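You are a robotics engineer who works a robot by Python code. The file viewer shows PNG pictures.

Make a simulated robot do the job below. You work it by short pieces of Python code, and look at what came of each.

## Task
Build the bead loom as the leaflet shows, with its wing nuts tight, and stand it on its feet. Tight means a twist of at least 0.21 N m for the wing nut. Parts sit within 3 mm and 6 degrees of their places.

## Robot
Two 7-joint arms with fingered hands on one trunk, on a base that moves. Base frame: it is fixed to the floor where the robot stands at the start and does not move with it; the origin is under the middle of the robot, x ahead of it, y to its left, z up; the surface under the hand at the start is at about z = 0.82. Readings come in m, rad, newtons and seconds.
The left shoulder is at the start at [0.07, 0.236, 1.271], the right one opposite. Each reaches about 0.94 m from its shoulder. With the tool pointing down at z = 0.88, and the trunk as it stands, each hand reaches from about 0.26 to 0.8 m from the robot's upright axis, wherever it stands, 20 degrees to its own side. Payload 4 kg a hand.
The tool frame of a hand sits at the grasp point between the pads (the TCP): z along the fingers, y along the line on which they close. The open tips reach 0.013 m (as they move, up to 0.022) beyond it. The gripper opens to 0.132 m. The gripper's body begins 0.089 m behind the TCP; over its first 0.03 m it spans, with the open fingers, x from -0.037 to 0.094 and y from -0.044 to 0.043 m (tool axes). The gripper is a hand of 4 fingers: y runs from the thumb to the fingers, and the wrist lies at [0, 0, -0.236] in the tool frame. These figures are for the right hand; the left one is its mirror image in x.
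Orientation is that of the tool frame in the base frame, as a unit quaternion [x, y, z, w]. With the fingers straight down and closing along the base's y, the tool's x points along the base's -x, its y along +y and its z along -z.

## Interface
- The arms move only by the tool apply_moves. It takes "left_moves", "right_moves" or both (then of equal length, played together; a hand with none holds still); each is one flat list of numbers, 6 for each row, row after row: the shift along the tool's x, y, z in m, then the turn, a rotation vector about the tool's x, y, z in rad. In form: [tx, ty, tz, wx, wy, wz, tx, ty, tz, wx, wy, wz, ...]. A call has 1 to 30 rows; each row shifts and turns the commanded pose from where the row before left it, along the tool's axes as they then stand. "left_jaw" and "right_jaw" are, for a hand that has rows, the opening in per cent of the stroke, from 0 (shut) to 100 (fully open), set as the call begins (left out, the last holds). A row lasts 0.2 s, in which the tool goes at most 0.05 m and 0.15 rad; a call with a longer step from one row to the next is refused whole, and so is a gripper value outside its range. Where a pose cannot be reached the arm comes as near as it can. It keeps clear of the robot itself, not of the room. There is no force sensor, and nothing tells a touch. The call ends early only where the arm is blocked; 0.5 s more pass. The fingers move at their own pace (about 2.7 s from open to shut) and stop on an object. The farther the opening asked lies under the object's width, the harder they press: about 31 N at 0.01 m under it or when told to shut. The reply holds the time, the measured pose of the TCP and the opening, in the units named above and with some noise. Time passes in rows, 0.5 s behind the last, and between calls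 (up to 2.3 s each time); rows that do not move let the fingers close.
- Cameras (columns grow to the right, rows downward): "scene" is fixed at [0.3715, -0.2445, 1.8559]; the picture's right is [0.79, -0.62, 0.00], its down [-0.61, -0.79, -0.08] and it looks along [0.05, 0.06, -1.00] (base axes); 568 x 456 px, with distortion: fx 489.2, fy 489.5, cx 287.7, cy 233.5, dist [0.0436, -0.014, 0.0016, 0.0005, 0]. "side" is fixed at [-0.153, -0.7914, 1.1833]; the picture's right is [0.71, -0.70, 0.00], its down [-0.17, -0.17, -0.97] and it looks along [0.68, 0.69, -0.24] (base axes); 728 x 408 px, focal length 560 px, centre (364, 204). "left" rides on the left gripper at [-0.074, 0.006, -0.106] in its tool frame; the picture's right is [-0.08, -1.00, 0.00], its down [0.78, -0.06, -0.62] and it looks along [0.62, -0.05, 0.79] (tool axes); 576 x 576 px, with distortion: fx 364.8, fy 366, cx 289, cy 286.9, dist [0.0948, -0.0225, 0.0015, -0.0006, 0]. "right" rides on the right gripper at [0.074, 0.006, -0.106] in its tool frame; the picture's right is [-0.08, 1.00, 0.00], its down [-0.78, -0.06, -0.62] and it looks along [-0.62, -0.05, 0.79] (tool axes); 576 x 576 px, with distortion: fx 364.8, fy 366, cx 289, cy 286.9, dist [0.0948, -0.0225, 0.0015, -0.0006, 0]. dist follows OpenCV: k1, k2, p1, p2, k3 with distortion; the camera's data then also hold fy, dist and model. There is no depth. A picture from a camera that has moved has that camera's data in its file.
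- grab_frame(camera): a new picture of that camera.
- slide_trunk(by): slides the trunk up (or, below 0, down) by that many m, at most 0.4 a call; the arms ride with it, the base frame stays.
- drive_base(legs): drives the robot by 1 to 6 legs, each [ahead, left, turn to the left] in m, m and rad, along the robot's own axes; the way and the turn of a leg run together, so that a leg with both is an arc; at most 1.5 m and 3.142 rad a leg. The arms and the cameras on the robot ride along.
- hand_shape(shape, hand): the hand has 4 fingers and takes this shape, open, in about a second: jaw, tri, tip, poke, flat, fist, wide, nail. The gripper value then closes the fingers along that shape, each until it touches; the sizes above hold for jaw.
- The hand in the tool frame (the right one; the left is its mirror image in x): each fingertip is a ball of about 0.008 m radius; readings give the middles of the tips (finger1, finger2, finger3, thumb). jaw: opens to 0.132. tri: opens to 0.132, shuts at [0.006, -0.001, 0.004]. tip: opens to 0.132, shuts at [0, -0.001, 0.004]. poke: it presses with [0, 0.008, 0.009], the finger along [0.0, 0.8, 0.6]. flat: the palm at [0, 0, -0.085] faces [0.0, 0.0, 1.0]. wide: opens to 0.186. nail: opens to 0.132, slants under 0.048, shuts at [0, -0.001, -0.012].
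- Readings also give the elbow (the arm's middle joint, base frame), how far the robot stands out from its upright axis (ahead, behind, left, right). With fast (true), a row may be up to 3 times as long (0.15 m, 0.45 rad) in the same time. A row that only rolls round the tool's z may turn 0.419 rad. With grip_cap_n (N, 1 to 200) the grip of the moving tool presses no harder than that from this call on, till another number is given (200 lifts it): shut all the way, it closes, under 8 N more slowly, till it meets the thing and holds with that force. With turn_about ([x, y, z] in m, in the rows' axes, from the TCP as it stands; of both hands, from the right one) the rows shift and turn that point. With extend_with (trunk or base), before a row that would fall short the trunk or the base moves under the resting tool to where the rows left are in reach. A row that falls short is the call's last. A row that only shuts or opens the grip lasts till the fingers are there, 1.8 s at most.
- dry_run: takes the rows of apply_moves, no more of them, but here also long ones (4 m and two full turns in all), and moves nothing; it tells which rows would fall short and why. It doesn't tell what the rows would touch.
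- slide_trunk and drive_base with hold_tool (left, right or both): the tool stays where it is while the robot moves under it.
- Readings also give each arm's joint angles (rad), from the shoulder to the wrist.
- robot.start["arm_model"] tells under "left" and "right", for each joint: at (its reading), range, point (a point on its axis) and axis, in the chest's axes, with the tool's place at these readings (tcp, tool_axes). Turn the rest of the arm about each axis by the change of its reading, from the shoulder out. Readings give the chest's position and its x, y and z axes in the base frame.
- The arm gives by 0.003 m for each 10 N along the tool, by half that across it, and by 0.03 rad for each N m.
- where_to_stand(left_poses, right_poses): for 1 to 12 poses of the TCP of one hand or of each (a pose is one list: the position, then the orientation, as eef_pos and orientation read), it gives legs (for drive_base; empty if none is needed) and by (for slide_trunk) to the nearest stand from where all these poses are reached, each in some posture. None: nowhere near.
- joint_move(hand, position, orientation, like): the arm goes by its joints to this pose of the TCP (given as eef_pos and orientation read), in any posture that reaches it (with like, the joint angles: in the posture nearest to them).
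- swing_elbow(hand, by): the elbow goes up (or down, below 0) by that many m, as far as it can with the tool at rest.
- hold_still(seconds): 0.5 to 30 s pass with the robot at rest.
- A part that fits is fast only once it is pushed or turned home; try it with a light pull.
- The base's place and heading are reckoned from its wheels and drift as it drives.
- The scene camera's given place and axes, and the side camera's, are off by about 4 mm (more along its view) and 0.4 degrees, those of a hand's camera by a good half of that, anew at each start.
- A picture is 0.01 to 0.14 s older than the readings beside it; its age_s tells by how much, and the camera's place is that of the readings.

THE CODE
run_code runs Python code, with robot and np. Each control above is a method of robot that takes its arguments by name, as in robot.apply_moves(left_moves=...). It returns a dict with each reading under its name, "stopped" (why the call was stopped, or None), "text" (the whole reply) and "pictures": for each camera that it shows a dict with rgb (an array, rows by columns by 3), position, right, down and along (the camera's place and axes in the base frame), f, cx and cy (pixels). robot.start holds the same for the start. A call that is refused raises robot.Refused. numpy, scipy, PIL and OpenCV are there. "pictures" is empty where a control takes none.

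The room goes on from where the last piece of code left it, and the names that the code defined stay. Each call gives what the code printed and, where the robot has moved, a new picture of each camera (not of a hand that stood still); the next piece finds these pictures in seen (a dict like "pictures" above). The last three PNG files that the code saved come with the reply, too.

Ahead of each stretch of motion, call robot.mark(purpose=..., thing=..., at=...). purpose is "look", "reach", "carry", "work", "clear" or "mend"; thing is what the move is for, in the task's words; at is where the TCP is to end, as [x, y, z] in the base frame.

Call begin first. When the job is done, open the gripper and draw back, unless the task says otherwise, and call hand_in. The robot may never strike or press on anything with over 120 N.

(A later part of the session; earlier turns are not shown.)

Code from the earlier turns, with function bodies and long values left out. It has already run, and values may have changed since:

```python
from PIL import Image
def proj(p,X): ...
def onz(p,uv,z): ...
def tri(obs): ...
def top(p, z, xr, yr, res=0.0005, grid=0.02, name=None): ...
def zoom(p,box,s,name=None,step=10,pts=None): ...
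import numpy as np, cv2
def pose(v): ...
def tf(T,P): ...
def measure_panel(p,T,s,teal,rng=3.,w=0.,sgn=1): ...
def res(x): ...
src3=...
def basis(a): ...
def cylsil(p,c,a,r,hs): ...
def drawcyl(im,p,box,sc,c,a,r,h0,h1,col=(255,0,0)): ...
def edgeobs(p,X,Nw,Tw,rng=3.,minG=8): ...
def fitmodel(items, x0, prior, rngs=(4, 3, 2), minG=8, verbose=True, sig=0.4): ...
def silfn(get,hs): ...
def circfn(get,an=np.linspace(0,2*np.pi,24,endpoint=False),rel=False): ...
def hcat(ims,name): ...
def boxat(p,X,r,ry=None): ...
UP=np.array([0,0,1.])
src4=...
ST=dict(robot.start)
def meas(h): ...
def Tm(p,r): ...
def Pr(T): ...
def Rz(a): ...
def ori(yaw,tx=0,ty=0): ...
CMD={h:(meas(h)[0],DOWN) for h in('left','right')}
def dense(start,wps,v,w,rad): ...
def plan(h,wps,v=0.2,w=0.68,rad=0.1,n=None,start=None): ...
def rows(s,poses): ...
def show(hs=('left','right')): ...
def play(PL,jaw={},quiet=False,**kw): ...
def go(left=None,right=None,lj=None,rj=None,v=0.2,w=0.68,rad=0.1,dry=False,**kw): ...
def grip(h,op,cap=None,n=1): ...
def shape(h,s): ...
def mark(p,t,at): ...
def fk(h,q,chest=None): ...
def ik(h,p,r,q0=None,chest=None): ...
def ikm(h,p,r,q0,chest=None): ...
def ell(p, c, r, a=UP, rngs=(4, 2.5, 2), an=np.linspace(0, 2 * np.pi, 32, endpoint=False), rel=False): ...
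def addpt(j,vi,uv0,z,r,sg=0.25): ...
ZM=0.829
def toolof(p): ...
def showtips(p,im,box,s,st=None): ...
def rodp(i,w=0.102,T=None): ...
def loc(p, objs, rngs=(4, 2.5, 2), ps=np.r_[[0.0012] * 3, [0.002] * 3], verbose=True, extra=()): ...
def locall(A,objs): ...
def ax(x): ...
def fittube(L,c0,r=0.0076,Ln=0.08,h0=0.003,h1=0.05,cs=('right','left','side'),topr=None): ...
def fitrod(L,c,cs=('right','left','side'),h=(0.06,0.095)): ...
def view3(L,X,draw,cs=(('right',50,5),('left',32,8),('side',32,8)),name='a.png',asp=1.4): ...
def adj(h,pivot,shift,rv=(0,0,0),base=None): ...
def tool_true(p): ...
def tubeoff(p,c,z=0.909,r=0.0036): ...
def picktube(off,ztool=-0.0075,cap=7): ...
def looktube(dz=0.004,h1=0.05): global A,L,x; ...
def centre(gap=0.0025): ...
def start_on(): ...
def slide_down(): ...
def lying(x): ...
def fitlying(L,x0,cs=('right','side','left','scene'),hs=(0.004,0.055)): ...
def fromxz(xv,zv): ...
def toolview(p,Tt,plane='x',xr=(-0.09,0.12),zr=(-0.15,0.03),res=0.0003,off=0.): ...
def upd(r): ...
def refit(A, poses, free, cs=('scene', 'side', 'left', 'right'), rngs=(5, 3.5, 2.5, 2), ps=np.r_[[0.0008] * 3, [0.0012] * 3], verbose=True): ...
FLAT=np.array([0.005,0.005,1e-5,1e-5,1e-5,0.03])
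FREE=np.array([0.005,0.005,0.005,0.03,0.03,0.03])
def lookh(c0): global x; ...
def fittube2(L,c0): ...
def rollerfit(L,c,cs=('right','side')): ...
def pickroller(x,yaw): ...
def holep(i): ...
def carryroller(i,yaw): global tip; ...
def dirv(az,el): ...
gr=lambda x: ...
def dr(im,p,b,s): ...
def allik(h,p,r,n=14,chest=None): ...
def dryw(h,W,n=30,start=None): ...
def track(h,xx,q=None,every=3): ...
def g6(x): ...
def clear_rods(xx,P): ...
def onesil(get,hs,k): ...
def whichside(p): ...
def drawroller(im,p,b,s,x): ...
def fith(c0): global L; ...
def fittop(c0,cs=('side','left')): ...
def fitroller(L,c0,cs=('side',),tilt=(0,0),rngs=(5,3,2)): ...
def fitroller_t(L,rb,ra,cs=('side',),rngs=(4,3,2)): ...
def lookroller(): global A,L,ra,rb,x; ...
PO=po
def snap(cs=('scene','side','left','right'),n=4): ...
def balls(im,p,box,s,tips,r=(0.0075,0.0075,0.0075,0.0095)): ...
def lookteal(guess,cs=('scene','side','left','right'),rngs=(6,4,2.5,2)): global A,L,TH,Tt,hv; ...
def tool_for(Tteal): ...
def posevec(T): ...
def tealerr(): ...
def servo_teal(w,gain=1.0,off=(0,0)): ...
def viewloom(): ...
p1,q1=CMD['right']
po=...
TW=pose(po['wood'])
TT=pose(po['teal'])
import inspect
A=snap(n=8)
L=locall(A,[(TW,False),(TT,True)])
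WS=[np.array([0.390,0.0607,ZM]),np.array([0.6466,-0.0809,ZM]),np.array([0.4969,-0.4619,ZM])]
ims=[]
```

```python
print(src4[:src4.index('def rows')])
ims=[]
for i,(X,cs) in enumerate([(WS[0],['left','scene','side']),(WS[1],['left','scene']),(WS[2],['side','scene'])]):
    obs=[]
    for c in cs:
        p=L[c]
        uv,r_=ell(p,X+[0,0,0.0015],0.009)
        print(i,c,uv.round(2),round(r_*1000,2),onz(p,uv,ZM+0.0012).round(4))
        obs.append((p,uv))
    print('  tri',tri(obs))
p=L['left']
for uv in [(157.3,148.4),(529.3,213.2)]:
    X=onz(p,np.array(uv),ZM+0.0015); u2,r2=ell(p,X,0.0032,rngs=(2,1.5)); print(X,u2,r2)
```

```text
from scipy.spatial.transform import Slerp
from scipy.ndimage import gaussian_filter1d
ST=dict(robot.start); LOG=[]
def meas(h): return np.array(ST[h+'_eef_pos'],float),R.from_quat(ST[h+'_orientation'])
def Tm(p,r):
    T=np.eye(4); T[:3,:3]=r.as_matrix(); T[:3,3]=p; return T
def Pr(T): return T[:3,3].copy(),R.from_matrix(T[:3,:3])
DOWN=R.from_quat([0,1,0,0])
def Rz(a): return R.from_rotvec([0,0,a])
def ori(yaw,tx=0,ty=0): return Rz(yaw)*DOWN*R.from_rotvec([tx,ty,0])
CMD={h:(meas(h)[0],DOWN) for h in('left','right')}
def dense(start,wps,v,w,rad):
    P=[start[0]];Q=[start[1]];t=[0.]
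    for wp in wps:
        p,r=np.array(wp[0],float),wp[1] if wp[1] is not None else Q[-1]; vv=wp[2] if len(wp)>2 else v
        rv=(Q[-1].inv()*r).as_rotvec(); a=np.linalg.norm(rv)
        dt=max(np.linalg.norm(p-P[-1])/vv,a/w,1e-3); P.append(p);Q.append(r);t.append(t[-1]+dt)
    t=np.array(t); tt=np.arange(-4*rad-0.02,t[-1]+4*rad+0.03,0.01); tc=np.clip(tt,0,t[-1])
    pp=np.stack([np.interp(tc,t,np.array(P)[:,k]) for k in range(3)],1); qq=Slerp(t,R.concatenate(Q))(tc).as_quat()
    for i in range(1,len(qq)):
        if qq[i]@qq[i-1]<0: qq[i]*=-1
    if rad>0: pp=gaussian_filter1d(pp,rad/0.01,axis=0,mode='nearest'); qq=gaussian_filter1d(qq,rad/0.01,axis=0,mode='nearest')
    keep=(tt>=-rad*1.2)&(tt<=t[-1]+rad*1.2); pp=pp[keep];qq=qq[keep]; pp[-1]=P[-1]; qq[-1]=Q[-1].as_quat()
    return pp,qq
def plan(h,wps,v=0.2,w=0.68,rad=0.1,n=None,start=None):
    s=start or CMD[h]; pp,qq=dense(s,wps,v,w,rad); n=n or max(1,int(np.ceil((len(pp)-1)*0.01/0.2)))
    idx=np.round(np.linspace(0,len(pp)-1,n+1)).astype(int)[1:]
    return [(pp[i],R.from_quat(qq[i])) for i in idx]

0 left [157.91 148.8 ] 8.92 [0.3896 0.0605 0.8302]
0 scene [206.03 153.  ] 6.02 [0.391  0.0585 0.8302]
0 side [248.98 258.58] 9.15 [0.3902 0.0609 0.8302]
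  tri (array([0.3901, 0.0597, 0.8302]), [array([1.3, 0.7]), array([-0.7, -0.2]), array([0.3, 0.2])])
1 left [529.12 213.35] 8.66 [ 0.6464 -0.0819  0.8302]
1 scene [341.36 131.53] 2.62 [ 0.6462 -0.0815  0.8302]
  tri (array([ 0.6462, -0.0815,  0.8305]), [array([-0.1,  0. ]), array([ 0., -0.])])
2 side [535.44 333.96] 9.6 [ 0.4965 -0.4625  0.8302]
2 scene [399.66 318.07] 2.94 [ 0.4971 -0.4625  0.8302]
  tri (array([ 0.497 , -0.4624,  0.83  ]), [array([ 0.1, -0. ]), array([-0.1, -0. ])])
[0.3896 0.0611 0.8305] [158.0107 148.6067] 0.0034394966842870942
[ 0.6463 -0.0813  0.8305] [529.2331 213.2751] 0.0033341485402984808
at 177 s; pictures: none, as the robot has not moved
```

```python
WS=[np.array([0.3898,0.0608,ZM]),np.array([0.6463,-0.0815,ZM]),np.array([0.4970,-0.4624,ZM])]
p,q=CMD['right']
mark('clear','teal side',p+[0,-0.01,0.05])
go(right=[(p+[0,0,0.03],q),(p+[0,-0.01,0.05],q)],v=0.12,rad=0.08)
mark('reach','washer',WS[2]+[0,0,0.03])
shape('right','nail'); shape('left','nail')
print(ST['text'])
```

```text
t 178.1 rows 4
right pos [ 0.4023 -0.1493  0.9792] err mm [-0.3  1.6  1. ] rot err mrad [0.2 5.8 0.7] open 0.0647 j [ 2.06  0.58 -2.1   2.2  -1.14  0.28  0.13]
None 0.131 [[ 0.0222  0.1009 -0.0119]
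 [-0.0005  0.074   0.0052]
 [-0.0232  0.1001 -0.0104]
 [ 0.0001 -0.0744  0.0047]]
None 0.1319 [[-0.0228  0.1017 -0.0122]
 [ 0.0002  0.0743  0.0054]
 [ 0.023   0.1027 -0.012 ]
 [ 0.     -0.076   0.0032]]
t: 179.9
left_eef_pos: [0.498, 0.1029, 0.9649]
left_orientation: [-0.553, 0.806, -0.12, -0.172]
left_opening: 0.1319
left_shape: nail
left_fingertips: [[-0.0228, 0.1017, -0.0122], [0.0002, 0.0743, 0.0054], [0.023, 0.1027, -0.012], [0.0, -0.076, 0.0032]]
left_joint angles: [1.752, 0.702, -1.874, 1.801, -1.058, 0.396, -0.777]
left_elbow: [0.3514, 0.4385, 1.3143]
right_eef_pos: [0.4024, -0.149, 0.979]
right_orientation: [-0.651, 0.758, 0.031, -0.035]
right_opening: 0.1316
right_shape: nail
right_fingertips: [[0.0237, 0.1006, -0.0088], [-0.0005, 0.074, 0.0052], [-0.023, 0.1019, -0.012], [-0.0002, -0.076, 0.0038]]
right_joint angles: [2.065, 0.579, -2.101, 2.199, -1.136, 0.279, 0.131]
right_elbow: [0.3455, -0.4033, 1.4021]
trunk travel left (down, up): [-0.751, 0.189]
robot x, y, heading: [0.0007, 0.0003, 0.002]
stands out: [0.589, 0.288, 0.514, 0.481]
chest position: [0.0037, 0.0009, 1.2717]
chest axes: [[1.0, 0.0, -0.0037], [0.0, 1.0, -0.0002], [0.0037, 0.0002, 1.0]]
at 180 s; pictures: scene, right, side
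```

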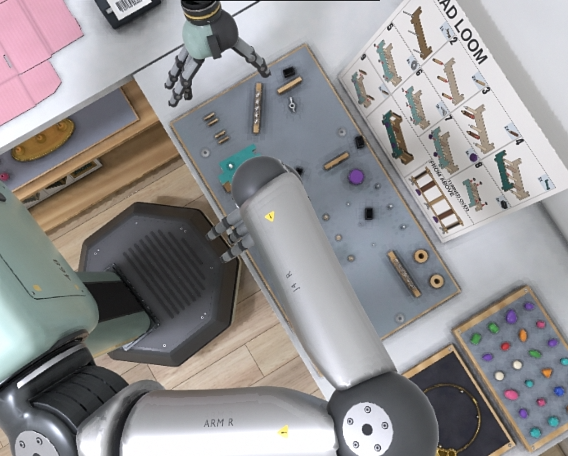

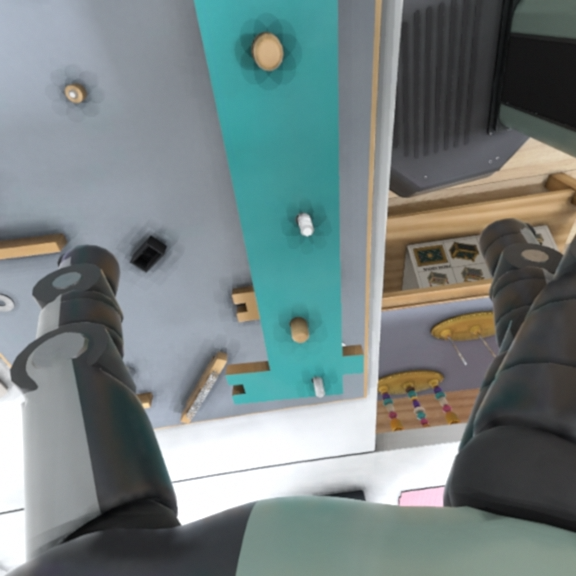

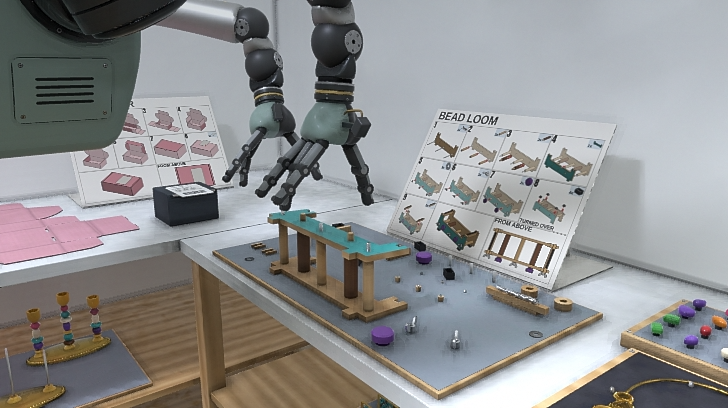

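```python
qL=ori(1.15); qR=ori(1.72)
WL=[(np.r_[WS[0][:2]+[0.01,0.012],0.905],qL,0.06),(WS[0]+[0,0,0.026],qL,0.05)]
WR=[(np.array([0.46,-0.37,0.975]),ori(1.62)),(np.r_[WS[2][:2],0.90],qR),(WS[2]+[0,0,0.026],qR,0.1)]
go(left=WL,right=WR,dry=True,rad=0.15)
xl=plan('left',WL,rad=0.15); xr_=plan('right',WR,rad=0.15); print(len(xl),len(xr_))
track('left',xl); track('right',xr_)
```

```text
17 every row is in reach
left fingertips at the last pose, as now bent (base frame): [[0.305, 0.125, 0.867], [0.321, 0.093, 0.85], [0.286, 0.083, 0.867], [0.458, 0.032, 0.852]]
right fingertips at the last pose, as now bent (base frame): [[0.4, -0.498, 0.864], [0.423, -0.472, 0.85], [0.392, -0.453, 0.867], [0.571, -0.45, 0.85]]
17 13
   [0.496 0.099 0.963] [ 1.75  0.67 -1.88  1.78 -1.06  0.39 -0.77] 0.0 [0.36 0.43 1.31] [0.53 0.19 1.18]
   [0.469 0.092 0.946] [ 1.75  0.62 -1.89  1.9  -1.09  0.25 -0.66] 0.0 [0.37 0.42 1.32] [0.49 0.15 1.17]
   [0.439 0.083 0.928] [ 1.75  0.54 -1.91  2.   -1.14  0.12 -0.52] 0.0 [0.38 0.39 1.32] [0.45 0.12 1.16]
   [0.409 0.075 0.91 ] [ 1.74  0.42 -1.94  2.07 -1.2   0.01 -0.36] 0.0 [0.4  0.35 1.32] [0.41 0.08 1.15]
   [0.396 0.068 0.885] [ 1.7   0.35 -1.97  2.07 -1.2  -0.06 -0.31] 0.0 [0.4  0.33 1.3 ] [0.4  0.07 1.12]
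   [0.391 0.062 0.859] [ 1.65  0.32 -2.    2.04 -1.18 -0.11 -0.31] 0.0 [0.41 0.32 1.28] [0.39 0.06 1.09]
   [0.39  0.061 0.855] [ 1.64  0.31 -2.    2.03 -1.17 -0.12 -0.31] 0.0 [0.41 0.32 1.28] [0.39 0.06 1.09]
   [ 0.406 -0.164  0.978] [ 2.07  0.62 -2.13  2.19 -1.14  0.27  0.06] 0.0 [ 0.34 -0.41  1.4 ] [ 0.43 -0.17  1.21]
   [ 0.434 -0.269  0.976] [ 2.16  0.87 -2.28  2.14 -1.19  0.22 -0.35] 0.0 [ 0.28 -0.48  1.39] [ 0.44 -0.27  1.21]
   [ 0.464 -0.379  0.963] [ 2.21  1.05 -2.41  1.95 -1.21  0.19 -0.83] 0.0 [ 0.24 -0.52  1.37] [ 0.46 -0.38  1.2 ]
   [ 0.494 -0.456  0.897] [ 2.06  1.05 -2.5   1.67 -1.06  0.19 -1.15] 0.0 [ 0.25 -0.52  1.34] [ 0.49 -0.46  1.13]
   [ 0.497 -0.462  0.855] [ 1.95  1.02 -2.51  1.6  -0.95  0.18 -1.17] 0.0 [ 0.26 -0.52  1.32] [ 0.5  -0.46  1.09]
at 180 s; pictures: scene, side
```

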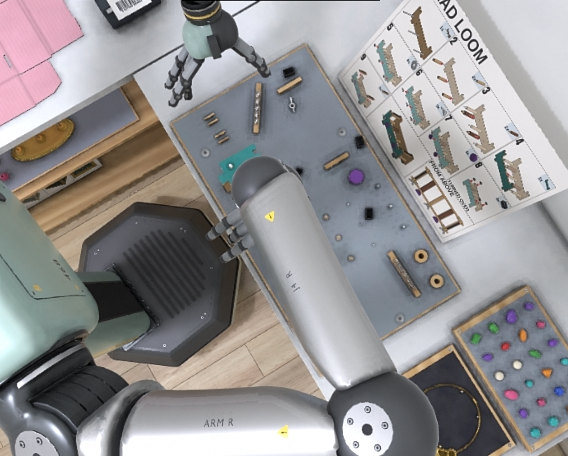

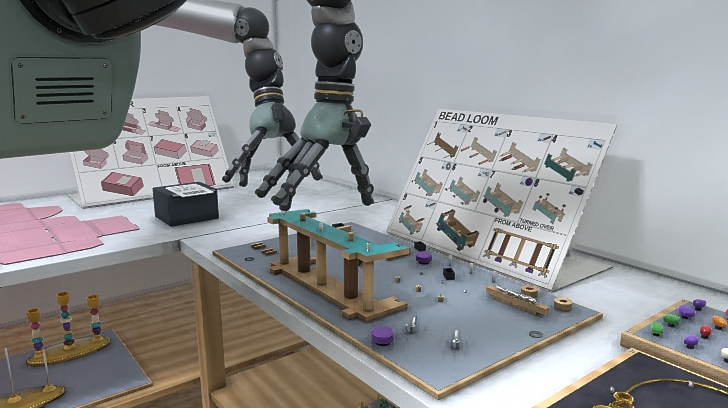

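```python
WL=[(np.r_[WS[0][:2]+[0.01,0.012],0.905],qL,0.075),(WS[0]+[0,0,0.022],qL,0.06)]
WR=[(np.array([0.46,-0.37,0.975]),ori(1.62)),(np.r_[WS[2][:2],0.90],qR),(WS[2]+[0,0,0.022],qR,0.1)]
mark('reach','washer',WS[2]+[0,0,0.022])
go(left=WL,right=WR,lj=0.028,rj=0.028,rad=0.15,grip_cap_n=10)
print(np.array(ST['left_fingertips']),np.array(ST['right_fingertips']))
A=snap()
hcat([zoom(A[c],boxat(A[c],WS[i]+[0,0,0.012],130,110),2.5,None,20) for c,i in(('left',0),('right',2))],'a.png')
hcat([zoom(A['side'],boxat(A['side'],WS[i]+[0,0,0.03],50,45),6,None,20) for i in(0,2)],'b.png')
```

```text
t 183.9 rows 15
left pos [0.3877 0.0621 0.8525] err mm [-2.1  1.3  1.5] rot err mrad [-2.8  0.6  3.3] open 0.0301 j [ 1.65  0.33 -2.01  2.06 -1.16 -0.13 -0.3 ]
right pos [ 0.4964 -0.4617  0.8505] err mm [-0.6  0.7 -0.5] rot err mrad [ 2.6  3.  -4.8] open 0.0298 j [ 1.75  1.11 -2.17  1.6  -1.14  0.07 -1.24]
[[-0.0231  0.1029 -0.0116]
 [ 0.0003  0.022  -0.0105]
 [ 0.0234  0.1031 -0.0125]
 [ 0.     -0.0246 -0.0125]] [[ 0.0233  0.0988 -0.0085]
 [ 0.0004  0.0218 -0.0114]
 [-0.023   0.1019 -0.012 ]
 [ 0.     -0.0231 -0.0119]]
at 184 s; pictures: scene, right, left, side, a.png, b.png
```

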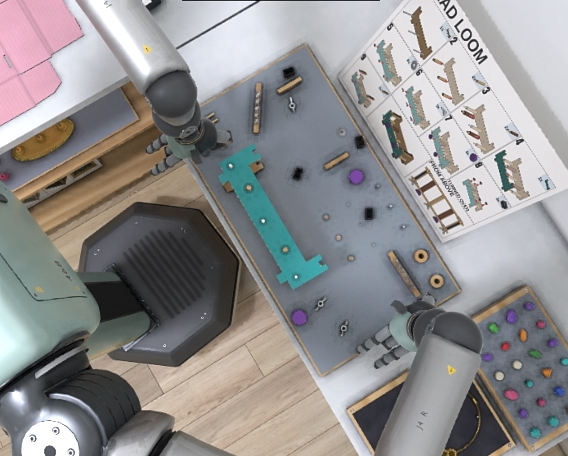

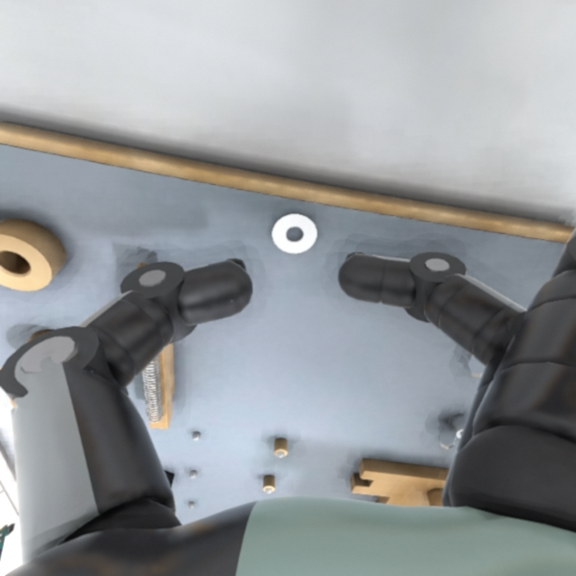

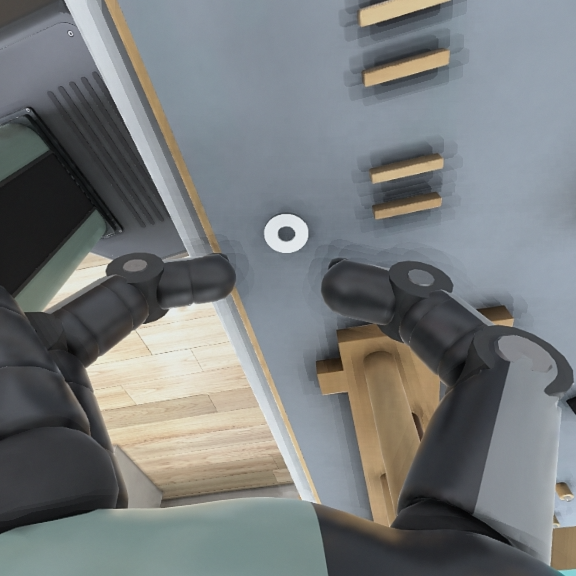

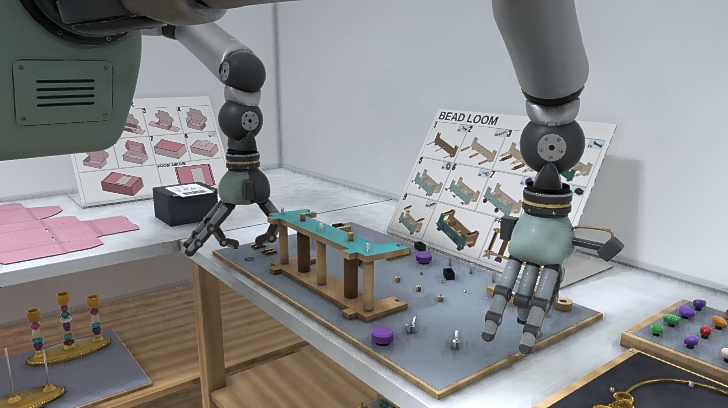

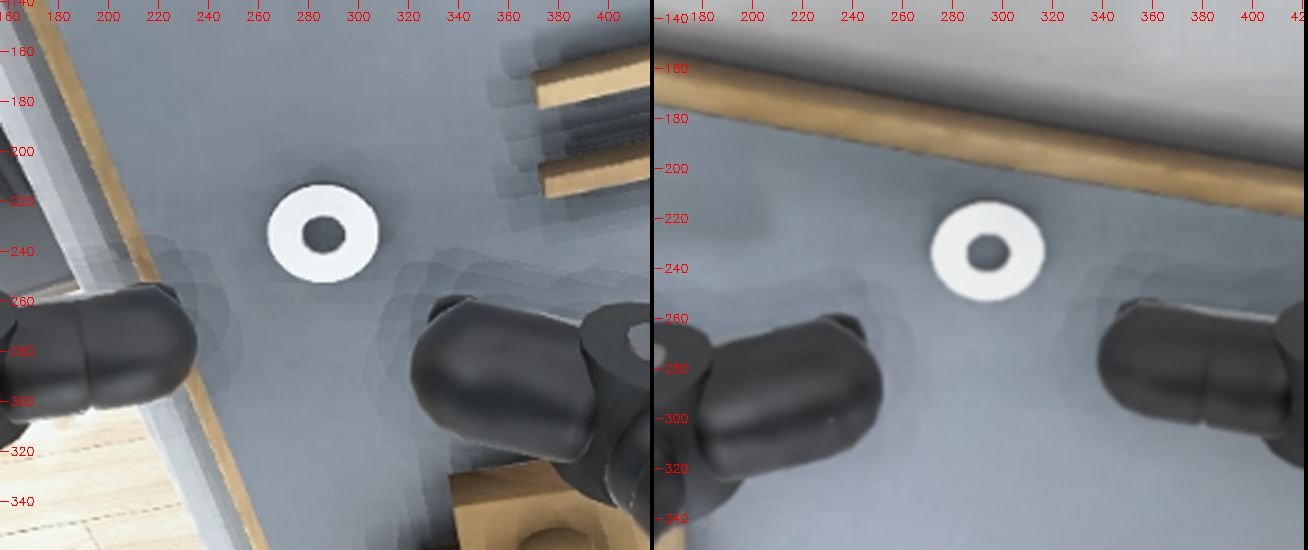

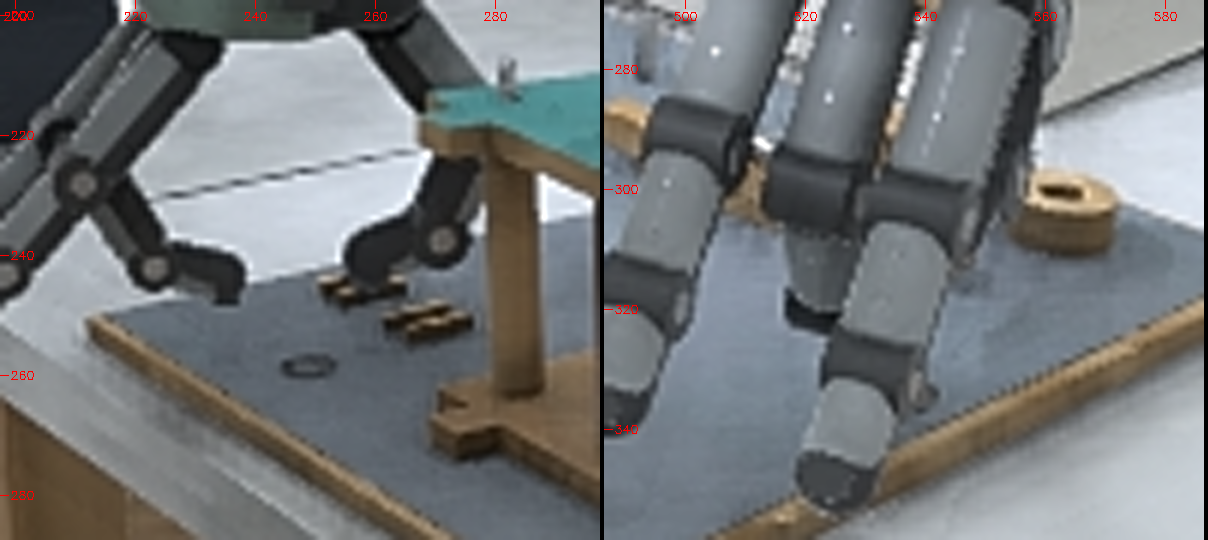

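```python
def fitwasher(p,c,a=UP,free_a=False,rngs=(6,4,2.5,2),sig=0.004,rel=False,an=np.linspace(0,2*np.pi,48,endpoint=False)):
    e,f,a=basis(a)
    def ax(x): v=a+x[3]*e+x[4]*f; return v/np.linalg.norm(v)
    it=[(p,circfn(lambda x:(x[:3],ax(x),0.009),an,rel)),(p,circfn(lambda x:(x[:3],ax(x),0.0033),np.linspace(0,2*np.pi,20,endpoint=False)))]
    x=fitmodel(it,np.r_[c,0,0],[sig]*3+[0.15 if free_a else 1e-5]*2,rngs)
    return x[:3],ax(x)
def intool(p,X): return tf(np.linalg.inv(toolof(p)),X)
ims=[]
for c,i,uv in(('left',0,(286,233)),('right',2,(294,233))):
    p=A[c]; X0=onz(p,np.array(uv,float),ZM+0.0016); X,a=fitwasher(p,X0)
    print(c,'on plane',X0.round(4),'fit',X.round(4),'in tool',intool(p,X0).round(4),intool(p,X).round(4),'tool',toolof(p)[:3,3].round(4))
    box=boxat(p,WS[i]+[0,0,0.022],90,60); s=5; im=zoom(p,box,s,None,20)
    balls(im,p,box,s,tf(toolof(p),np.array(ST[c+'_fingertips'])))
    drawcyl(im,p,box,s,X,UP,0.009,0,0); ims.append(im)
Image.fromarray(np.vstack(ims)).save('a.png')
p=A['side']; box=np.array([215,225,280,265]); s=16; im=zoom(p,box,s,None,10); balls(im,p,box,s,tf(toolof(A['left']),np.array(ST['left_fingertips']))); 
T=toolof(A['left'])
for y in(-0.02,0.02):
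    for z in(-0.004,0):
        q=(proj(p,tf(T,[0,y,z]))-box[:2]+0.5)*s; cv2.circle(im,(int(q[0]),int(q[1])),2,(255,0,0),-1)
Image.fromarray(im).save('b.png')
```

```text
fit: [('left', 48, 0.07), ('left', 20, 0.46)]
left on plane [0.3897 0.0624 0.8306] fit [0.3895 0.0619 0.8304] in tool [-0.0011 -0.0018  0.0222] [-0.0006 -0.0017  0.0225] tool [0.3876 0.0622 0.8528]
  fit: [('right', 48, 0.07), ('right', 20, 0.31)]
right on plane [ 0.496  -0.4611  0.8306] fit [ 0.496  -0.4612  0.8315] in tool [0.     0.0003 0.0214] [0.0001 0.0003 0.0205] tool [ 0.4964 -0.461   0.852 ]
at 184 s; pictures: a.png, b.png
```

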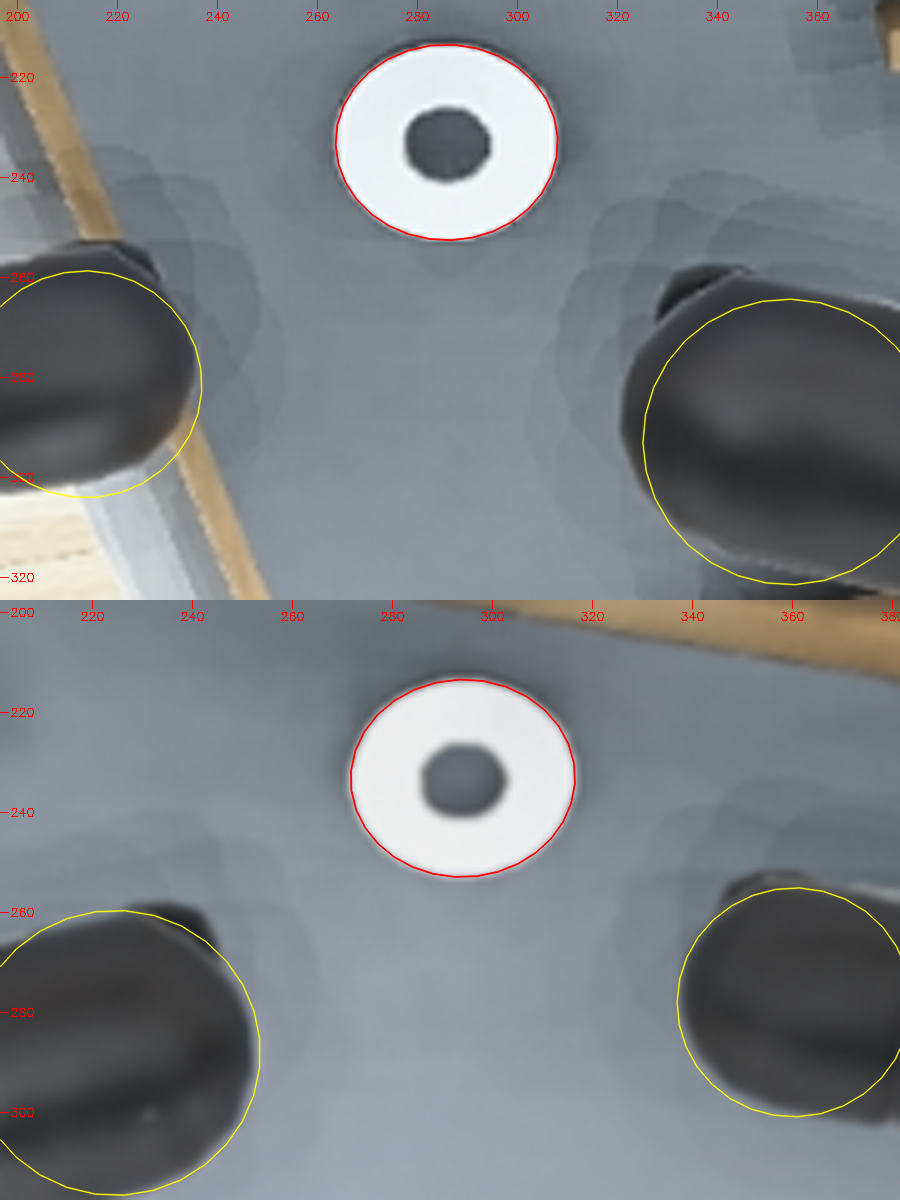

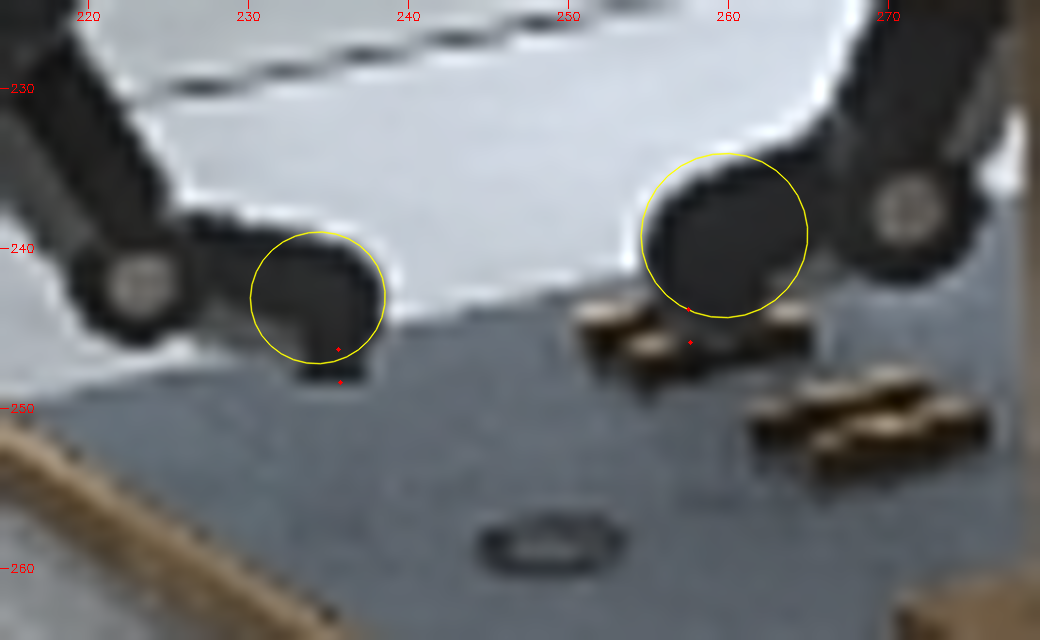

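```python
def tshift(h,d,base=None):
    p,q=base or CMD[h]; return (p+q.apply(np.array(d,float)),q)
mark('reach','washer',WS[2]+[0,0,0.004])
go(left=[tshift('left',[-0.001,-0.0012,0.0198])],right=[tshift('right',[0,0.0005,0.0186])],v=0.05,rad=0.08)
A=snap(); ims=[]
for c,i in(('left',0),('right',2)):
    p=A[c]; X,a=fitwasher(p,np.array({'left':[0.3897,0.0624,0.8306],'right':[0.496,-0.4611,0.8306]}[c])); X0=onz(p,proj(p,X),ZM+0.0016)
    print(c,'on plane',X0.round(4),'fit',X.round(4),'in tool',intool(p,X0).round(4),intool(p,X).round(4),np.array(ST[c+'_fingertips'])[[1,3]].ravel())
    box=boxat(p,X,90,50); s=5; im=zoom(p,box,s,None,20); ims.append(im)
Image.fromarray(np.vstack(ims)).save('a.png')
zoom(A['side'],np.array([215,235,280,275]),16,'b.png',10);
```

```text
t 184.8 rows 3
left pos [0.3897 0.0626 0.8324] err mm [-1.6  1.4  1.2] rot err mrad [-2.2  3.4  3.3] open 0.0301 j [ 1.61  0.32 -2.04  2.02 -1.14 -0.17 -0.33]
right pos [ 0.4953 -0.4615  0.8334] err mm [-1.2  1.   1. ] rot err mrad [ 1.1  4.3 -4.8] open 0.0298 j [ 1.71  1.1  -2.17  1.57 -1.09  0.06 -1.25]
  fit: [('left', 48, 0.07), ('left', 20, 0.57)]
left on plane [0.3898 0.0614 0.8306] fit [0.3896 0.061  0.83  ] in tool [ 0.0002 -0.0001  0.0013] [ 0.0007 -0.0001  0.002 ] [ 0.0003  0.022  -0.0105  0.     -0.0246 -0.0125]
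  fit: [('right', 48, 0.05), ('right', 20, 0.24)]
right on plane [ 0.4966 -0.4614  0.8306] fit [ 0.4966 -0.4611  0.8303] in tool [-0.0001 -0.0008  0.001 ] [-0.0003 -0.0008  0.0013] [ 0.0004  0.0218 -0.0114  0.     -0.0231 -0.0119]
at 185 s; pictures: scene, right, left, side, a.png, b.png
```

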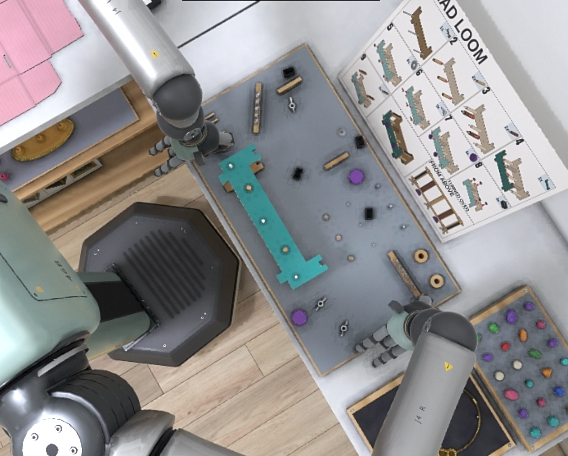

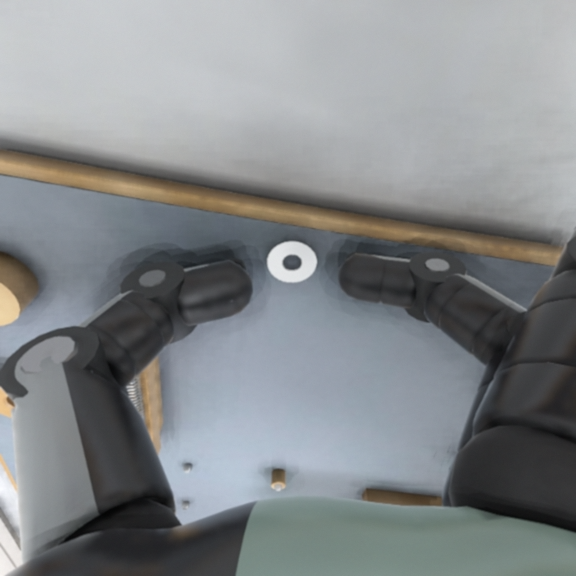

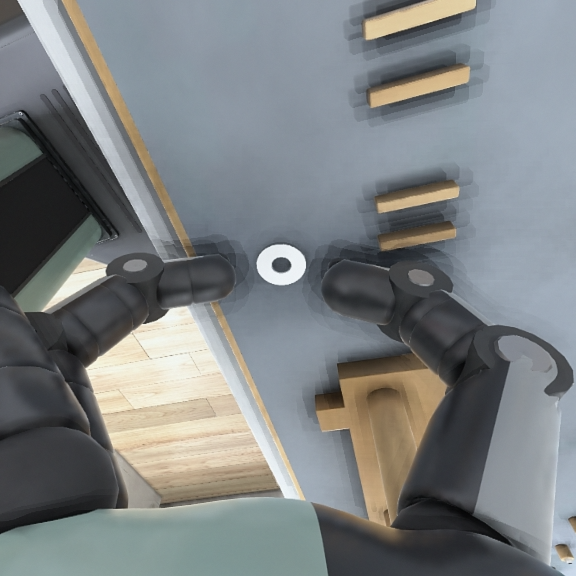

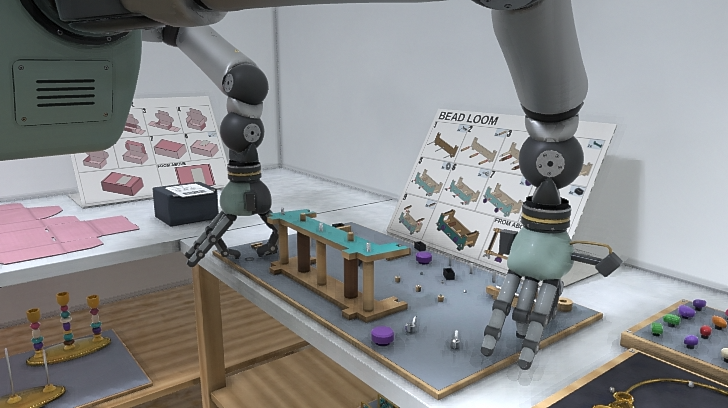

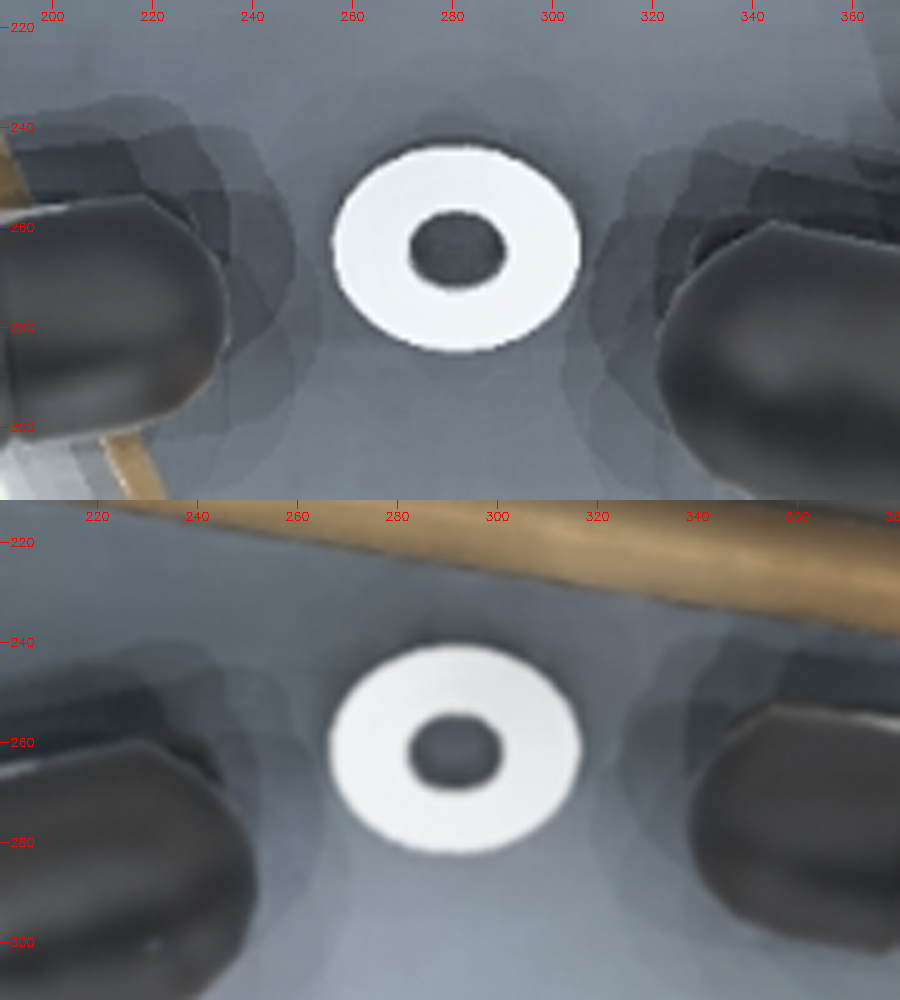

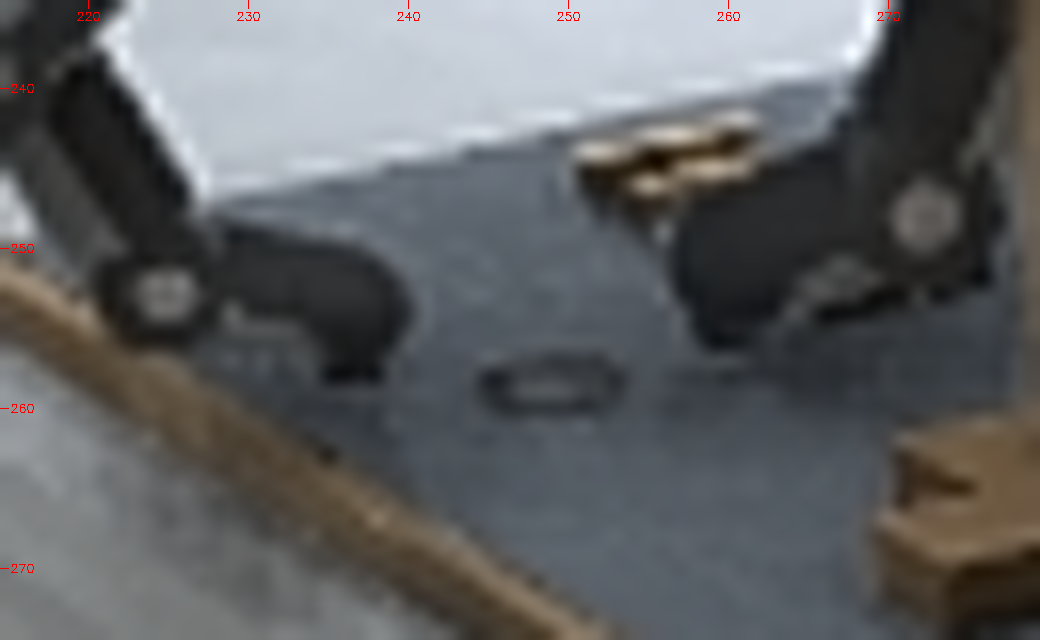

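```python
mark('reach','washer',WS[2])
go(left=[tshift('left',[0.0003,0,0.005])],right=[tshift('right',[0,0,0.005])],v=0.03,rad=0.05)
print(np.array(ST['left_fingertips'])[[1,3]],np.array(ST['right_fingertips'])[[1,3]])
play({'left':[CMD['left']],'right':[CMD['right']]},{'left':0,'right':0},grip_cap_n=5)
print(np.array(ST['left_fingertips'])[[1,3]],np.array(ST['right_fingertips'])[[1,3]])
A=snap(); ims=[]
for c,i in(('left',0),('right',2)):
    p=A[c]; box=boxat(p,WS[i],90,50); s=5; im=zoom(p,box,s,None,20); ims.append(im)
Image.fromarray(np.vstack(ims)).save('a.png')
zoom(A['side'],np.array([215,235,280,275]),16,'b.png',10);
```

```text
t 185.7 rows 2
left pos [0.3896 0.0626 0.8273] err mm [-1.6  1.7  1.1] rot err mrad [-2.8  0.6  3.3] open 0.0302 j [ 1.6   0.32 -2.04  2.01 -1.13 -0.18 -0.34]
right pos [ 0.4957 -0.4609  0.8277] err mm [-0.8  1.6  0.3] rot err mrad [2.6 3.  6.5] open 0.0298 j [ 1.7   1.09 -2.17  1.56 -1.08  0.06 -1.26]
[[ 0.0003  0.022  -0.0105]
 [ 0.     -0.0246 -0.0125]] [[ 0.0004  0.0218 -0.0114]
 [ 0.     -0.0231 -0.0119]]
t 187.4 rows 1
left pos [0.3893 0.0624 0.8274] err mm [-1.9  1.5  1.2] rot err mrad [-2.8  0.6  3.3] open 0.0107 j [ 1.6   0.32 -2.04  2.01 -1.13 -0.18 -0.34]
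right pos [ 0.4952 -0.4619  0.8279] err mm [-1.3  0.6  0.5] rot err mrad [3.7 7.4 3.7] open 0.0088 j [ 1.7   1.09 -2.17  1.56 -1.08  0.06 -1.26]
[[-0.0002  0.0127 -0.0109]
 [ 0.0003 -0.0153 -0.0123]] [[ 0.0006  0.0118 -0.0098]
 [-0.0001 -0.0183 -0.012 ]]
at 187 s; pictures: scene, right, left, side, a.png, b.png
```

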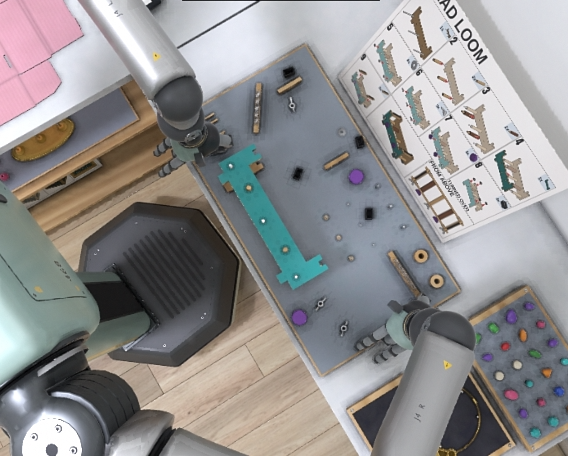

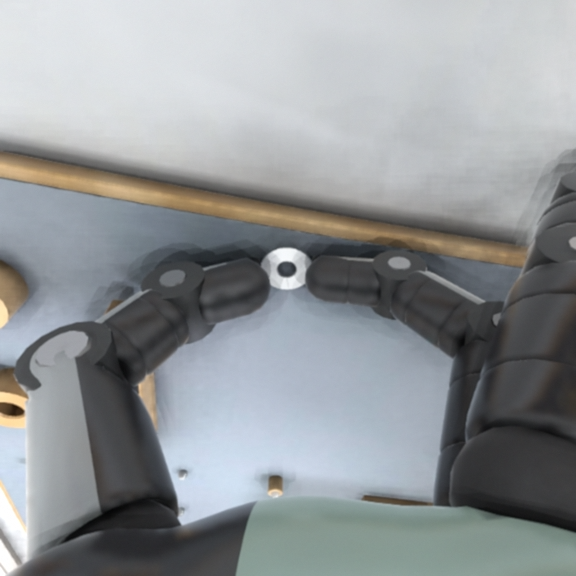

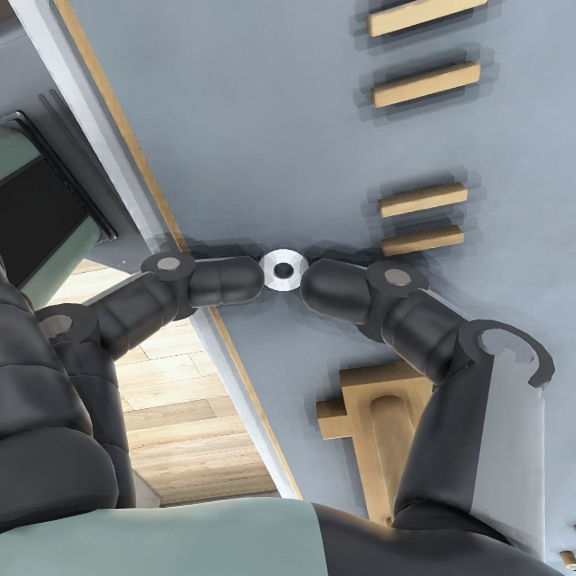

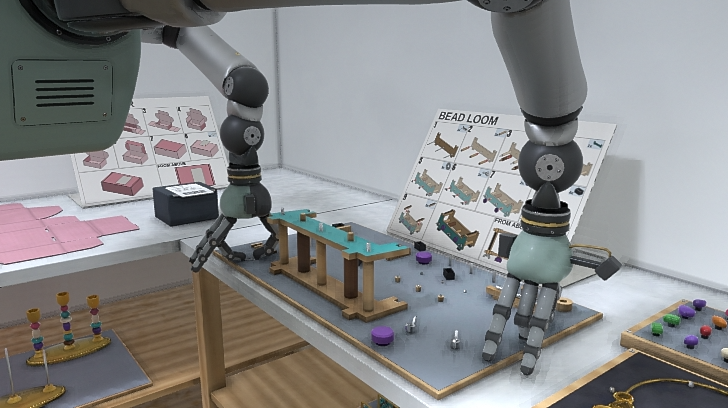

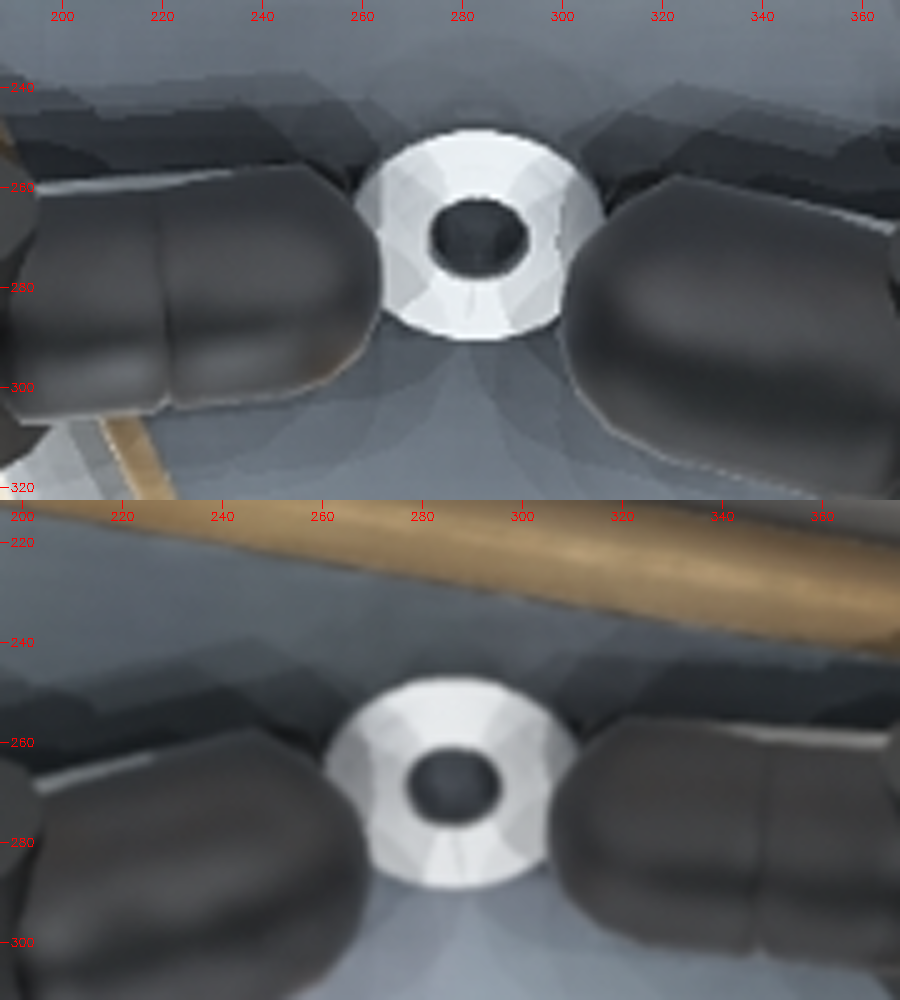

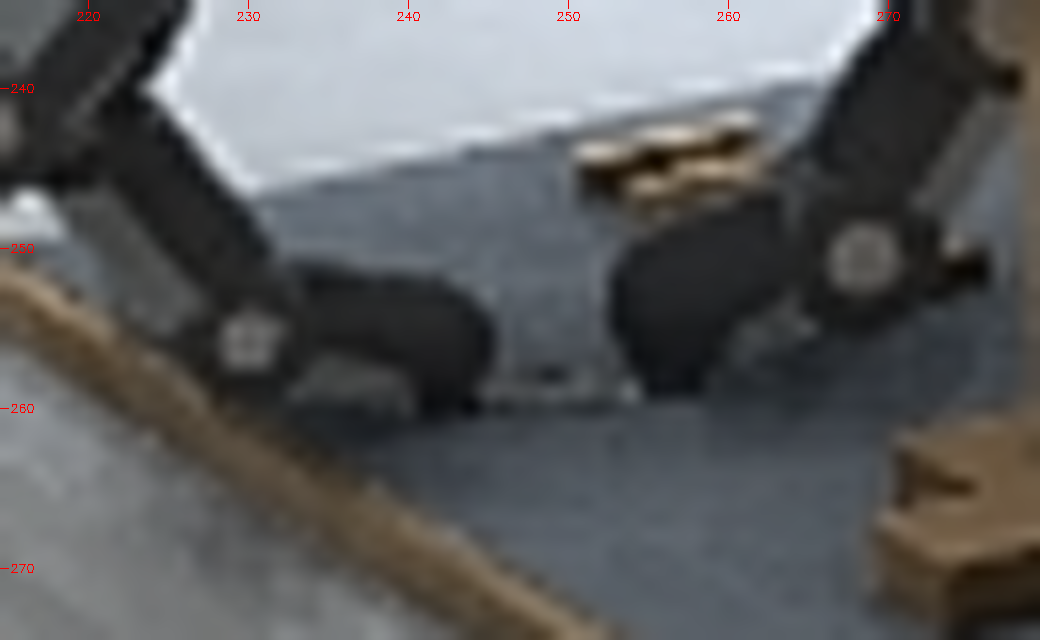

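```python
print(np.array(ST['left_fingertips']),np.array(ST['right_fingertips']))
mark('carry','washer',rodp(1,0.107))
play({h:[(CMD[h][0]+[0,0,0.008*k],CMD[h][1]) for k in(1,2,3)] for h in('left','right')})
print(np.array(ST['left_fingertips']),np.array(ST['right_fingertips']))
A=snap(); ims=[]; WH={}
for c in('left','right'):
    p=A[c]; T=toolof(p); X,a=fitwasher(p,tf(T,[0,-0.001,-0.003]),free_a=True); WH[c]=intool(p,X); print(c,WH[c].round(4),a.round(3))
    box=boxat(p,X,90,50); s=5; im=zoom(p,box,s,None,20); drawcyl(im,p,box,s,X,a,0.009,0,0); drawcyl(im,p,box,s,X,a,0.0033,0,0); ims.append(im)
Image.fromarray(np.vstack(ims)).save('a.png')
zoom(A['side'],np.array([215,225,280,265]),16,'b.png',10);
```

```text
[[-0.0236  0.0958 -0.007 ]
 [-0.0002  0.0127 -0.0109]
 [ 0.023   0.0958 -0.0067]
 [ 0.0003 -0.0153 -0.0123]] [[ 0.0232  0.09   -0.0018]
 [ 0.0006  0.0118 -0.0098]
 [-0.0231  0.0985 -0.0082]
 [-0.0001 -0.0183 -0.012 ]]
t 188.5 rows 3
left pos [0.3909 0.0626 0.8519] err mm [-0.3  1.7  1.7] rot err mrad [-2.8  0.6  3.3] open 0.0105 j [ 1.64  0.34 -2.01  2.05 -1.17 -0.14 -0.31]
right pos [ 0.4944 -0.4618  0.8514] err mm [-2.1  0.7  0. ] rot err mrad [1.1 4.3 3.7] open 0.0087 j [ 1.74  1.12 -2.16  1.6  -1.14  0.07 -1.25]
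[[-0.0227  0.0832  0.0015]
 [-0.0002  0.0127 -0.0109]
 [ 0.0233  0.0826  0.0005]
 [ 0.0003 -0.0153 -0.0123]] [[ 0.0234  0.0865 -0.0008]
 [ 0.0006  0.0118 -0.0098]
 [-0.023   0.0914 -0.0038]
 [-0.0001 -0.0183 -0.012 ]]
  fit: [('left', 39, 0.16), ('left', 20, 0.55)]
left [-0.0011 -0.0009 -0.0037] [ 0.02  -0.026  0.999]
  fit: [('right', 39, 0.09), ('right', 20, 0.41)]
right [ 0.0007 -0.0025 -0.0039] [0.012 0.016 1.   ]
at 188 s; pictures: scene, right, left, side, a.png, b.png
```

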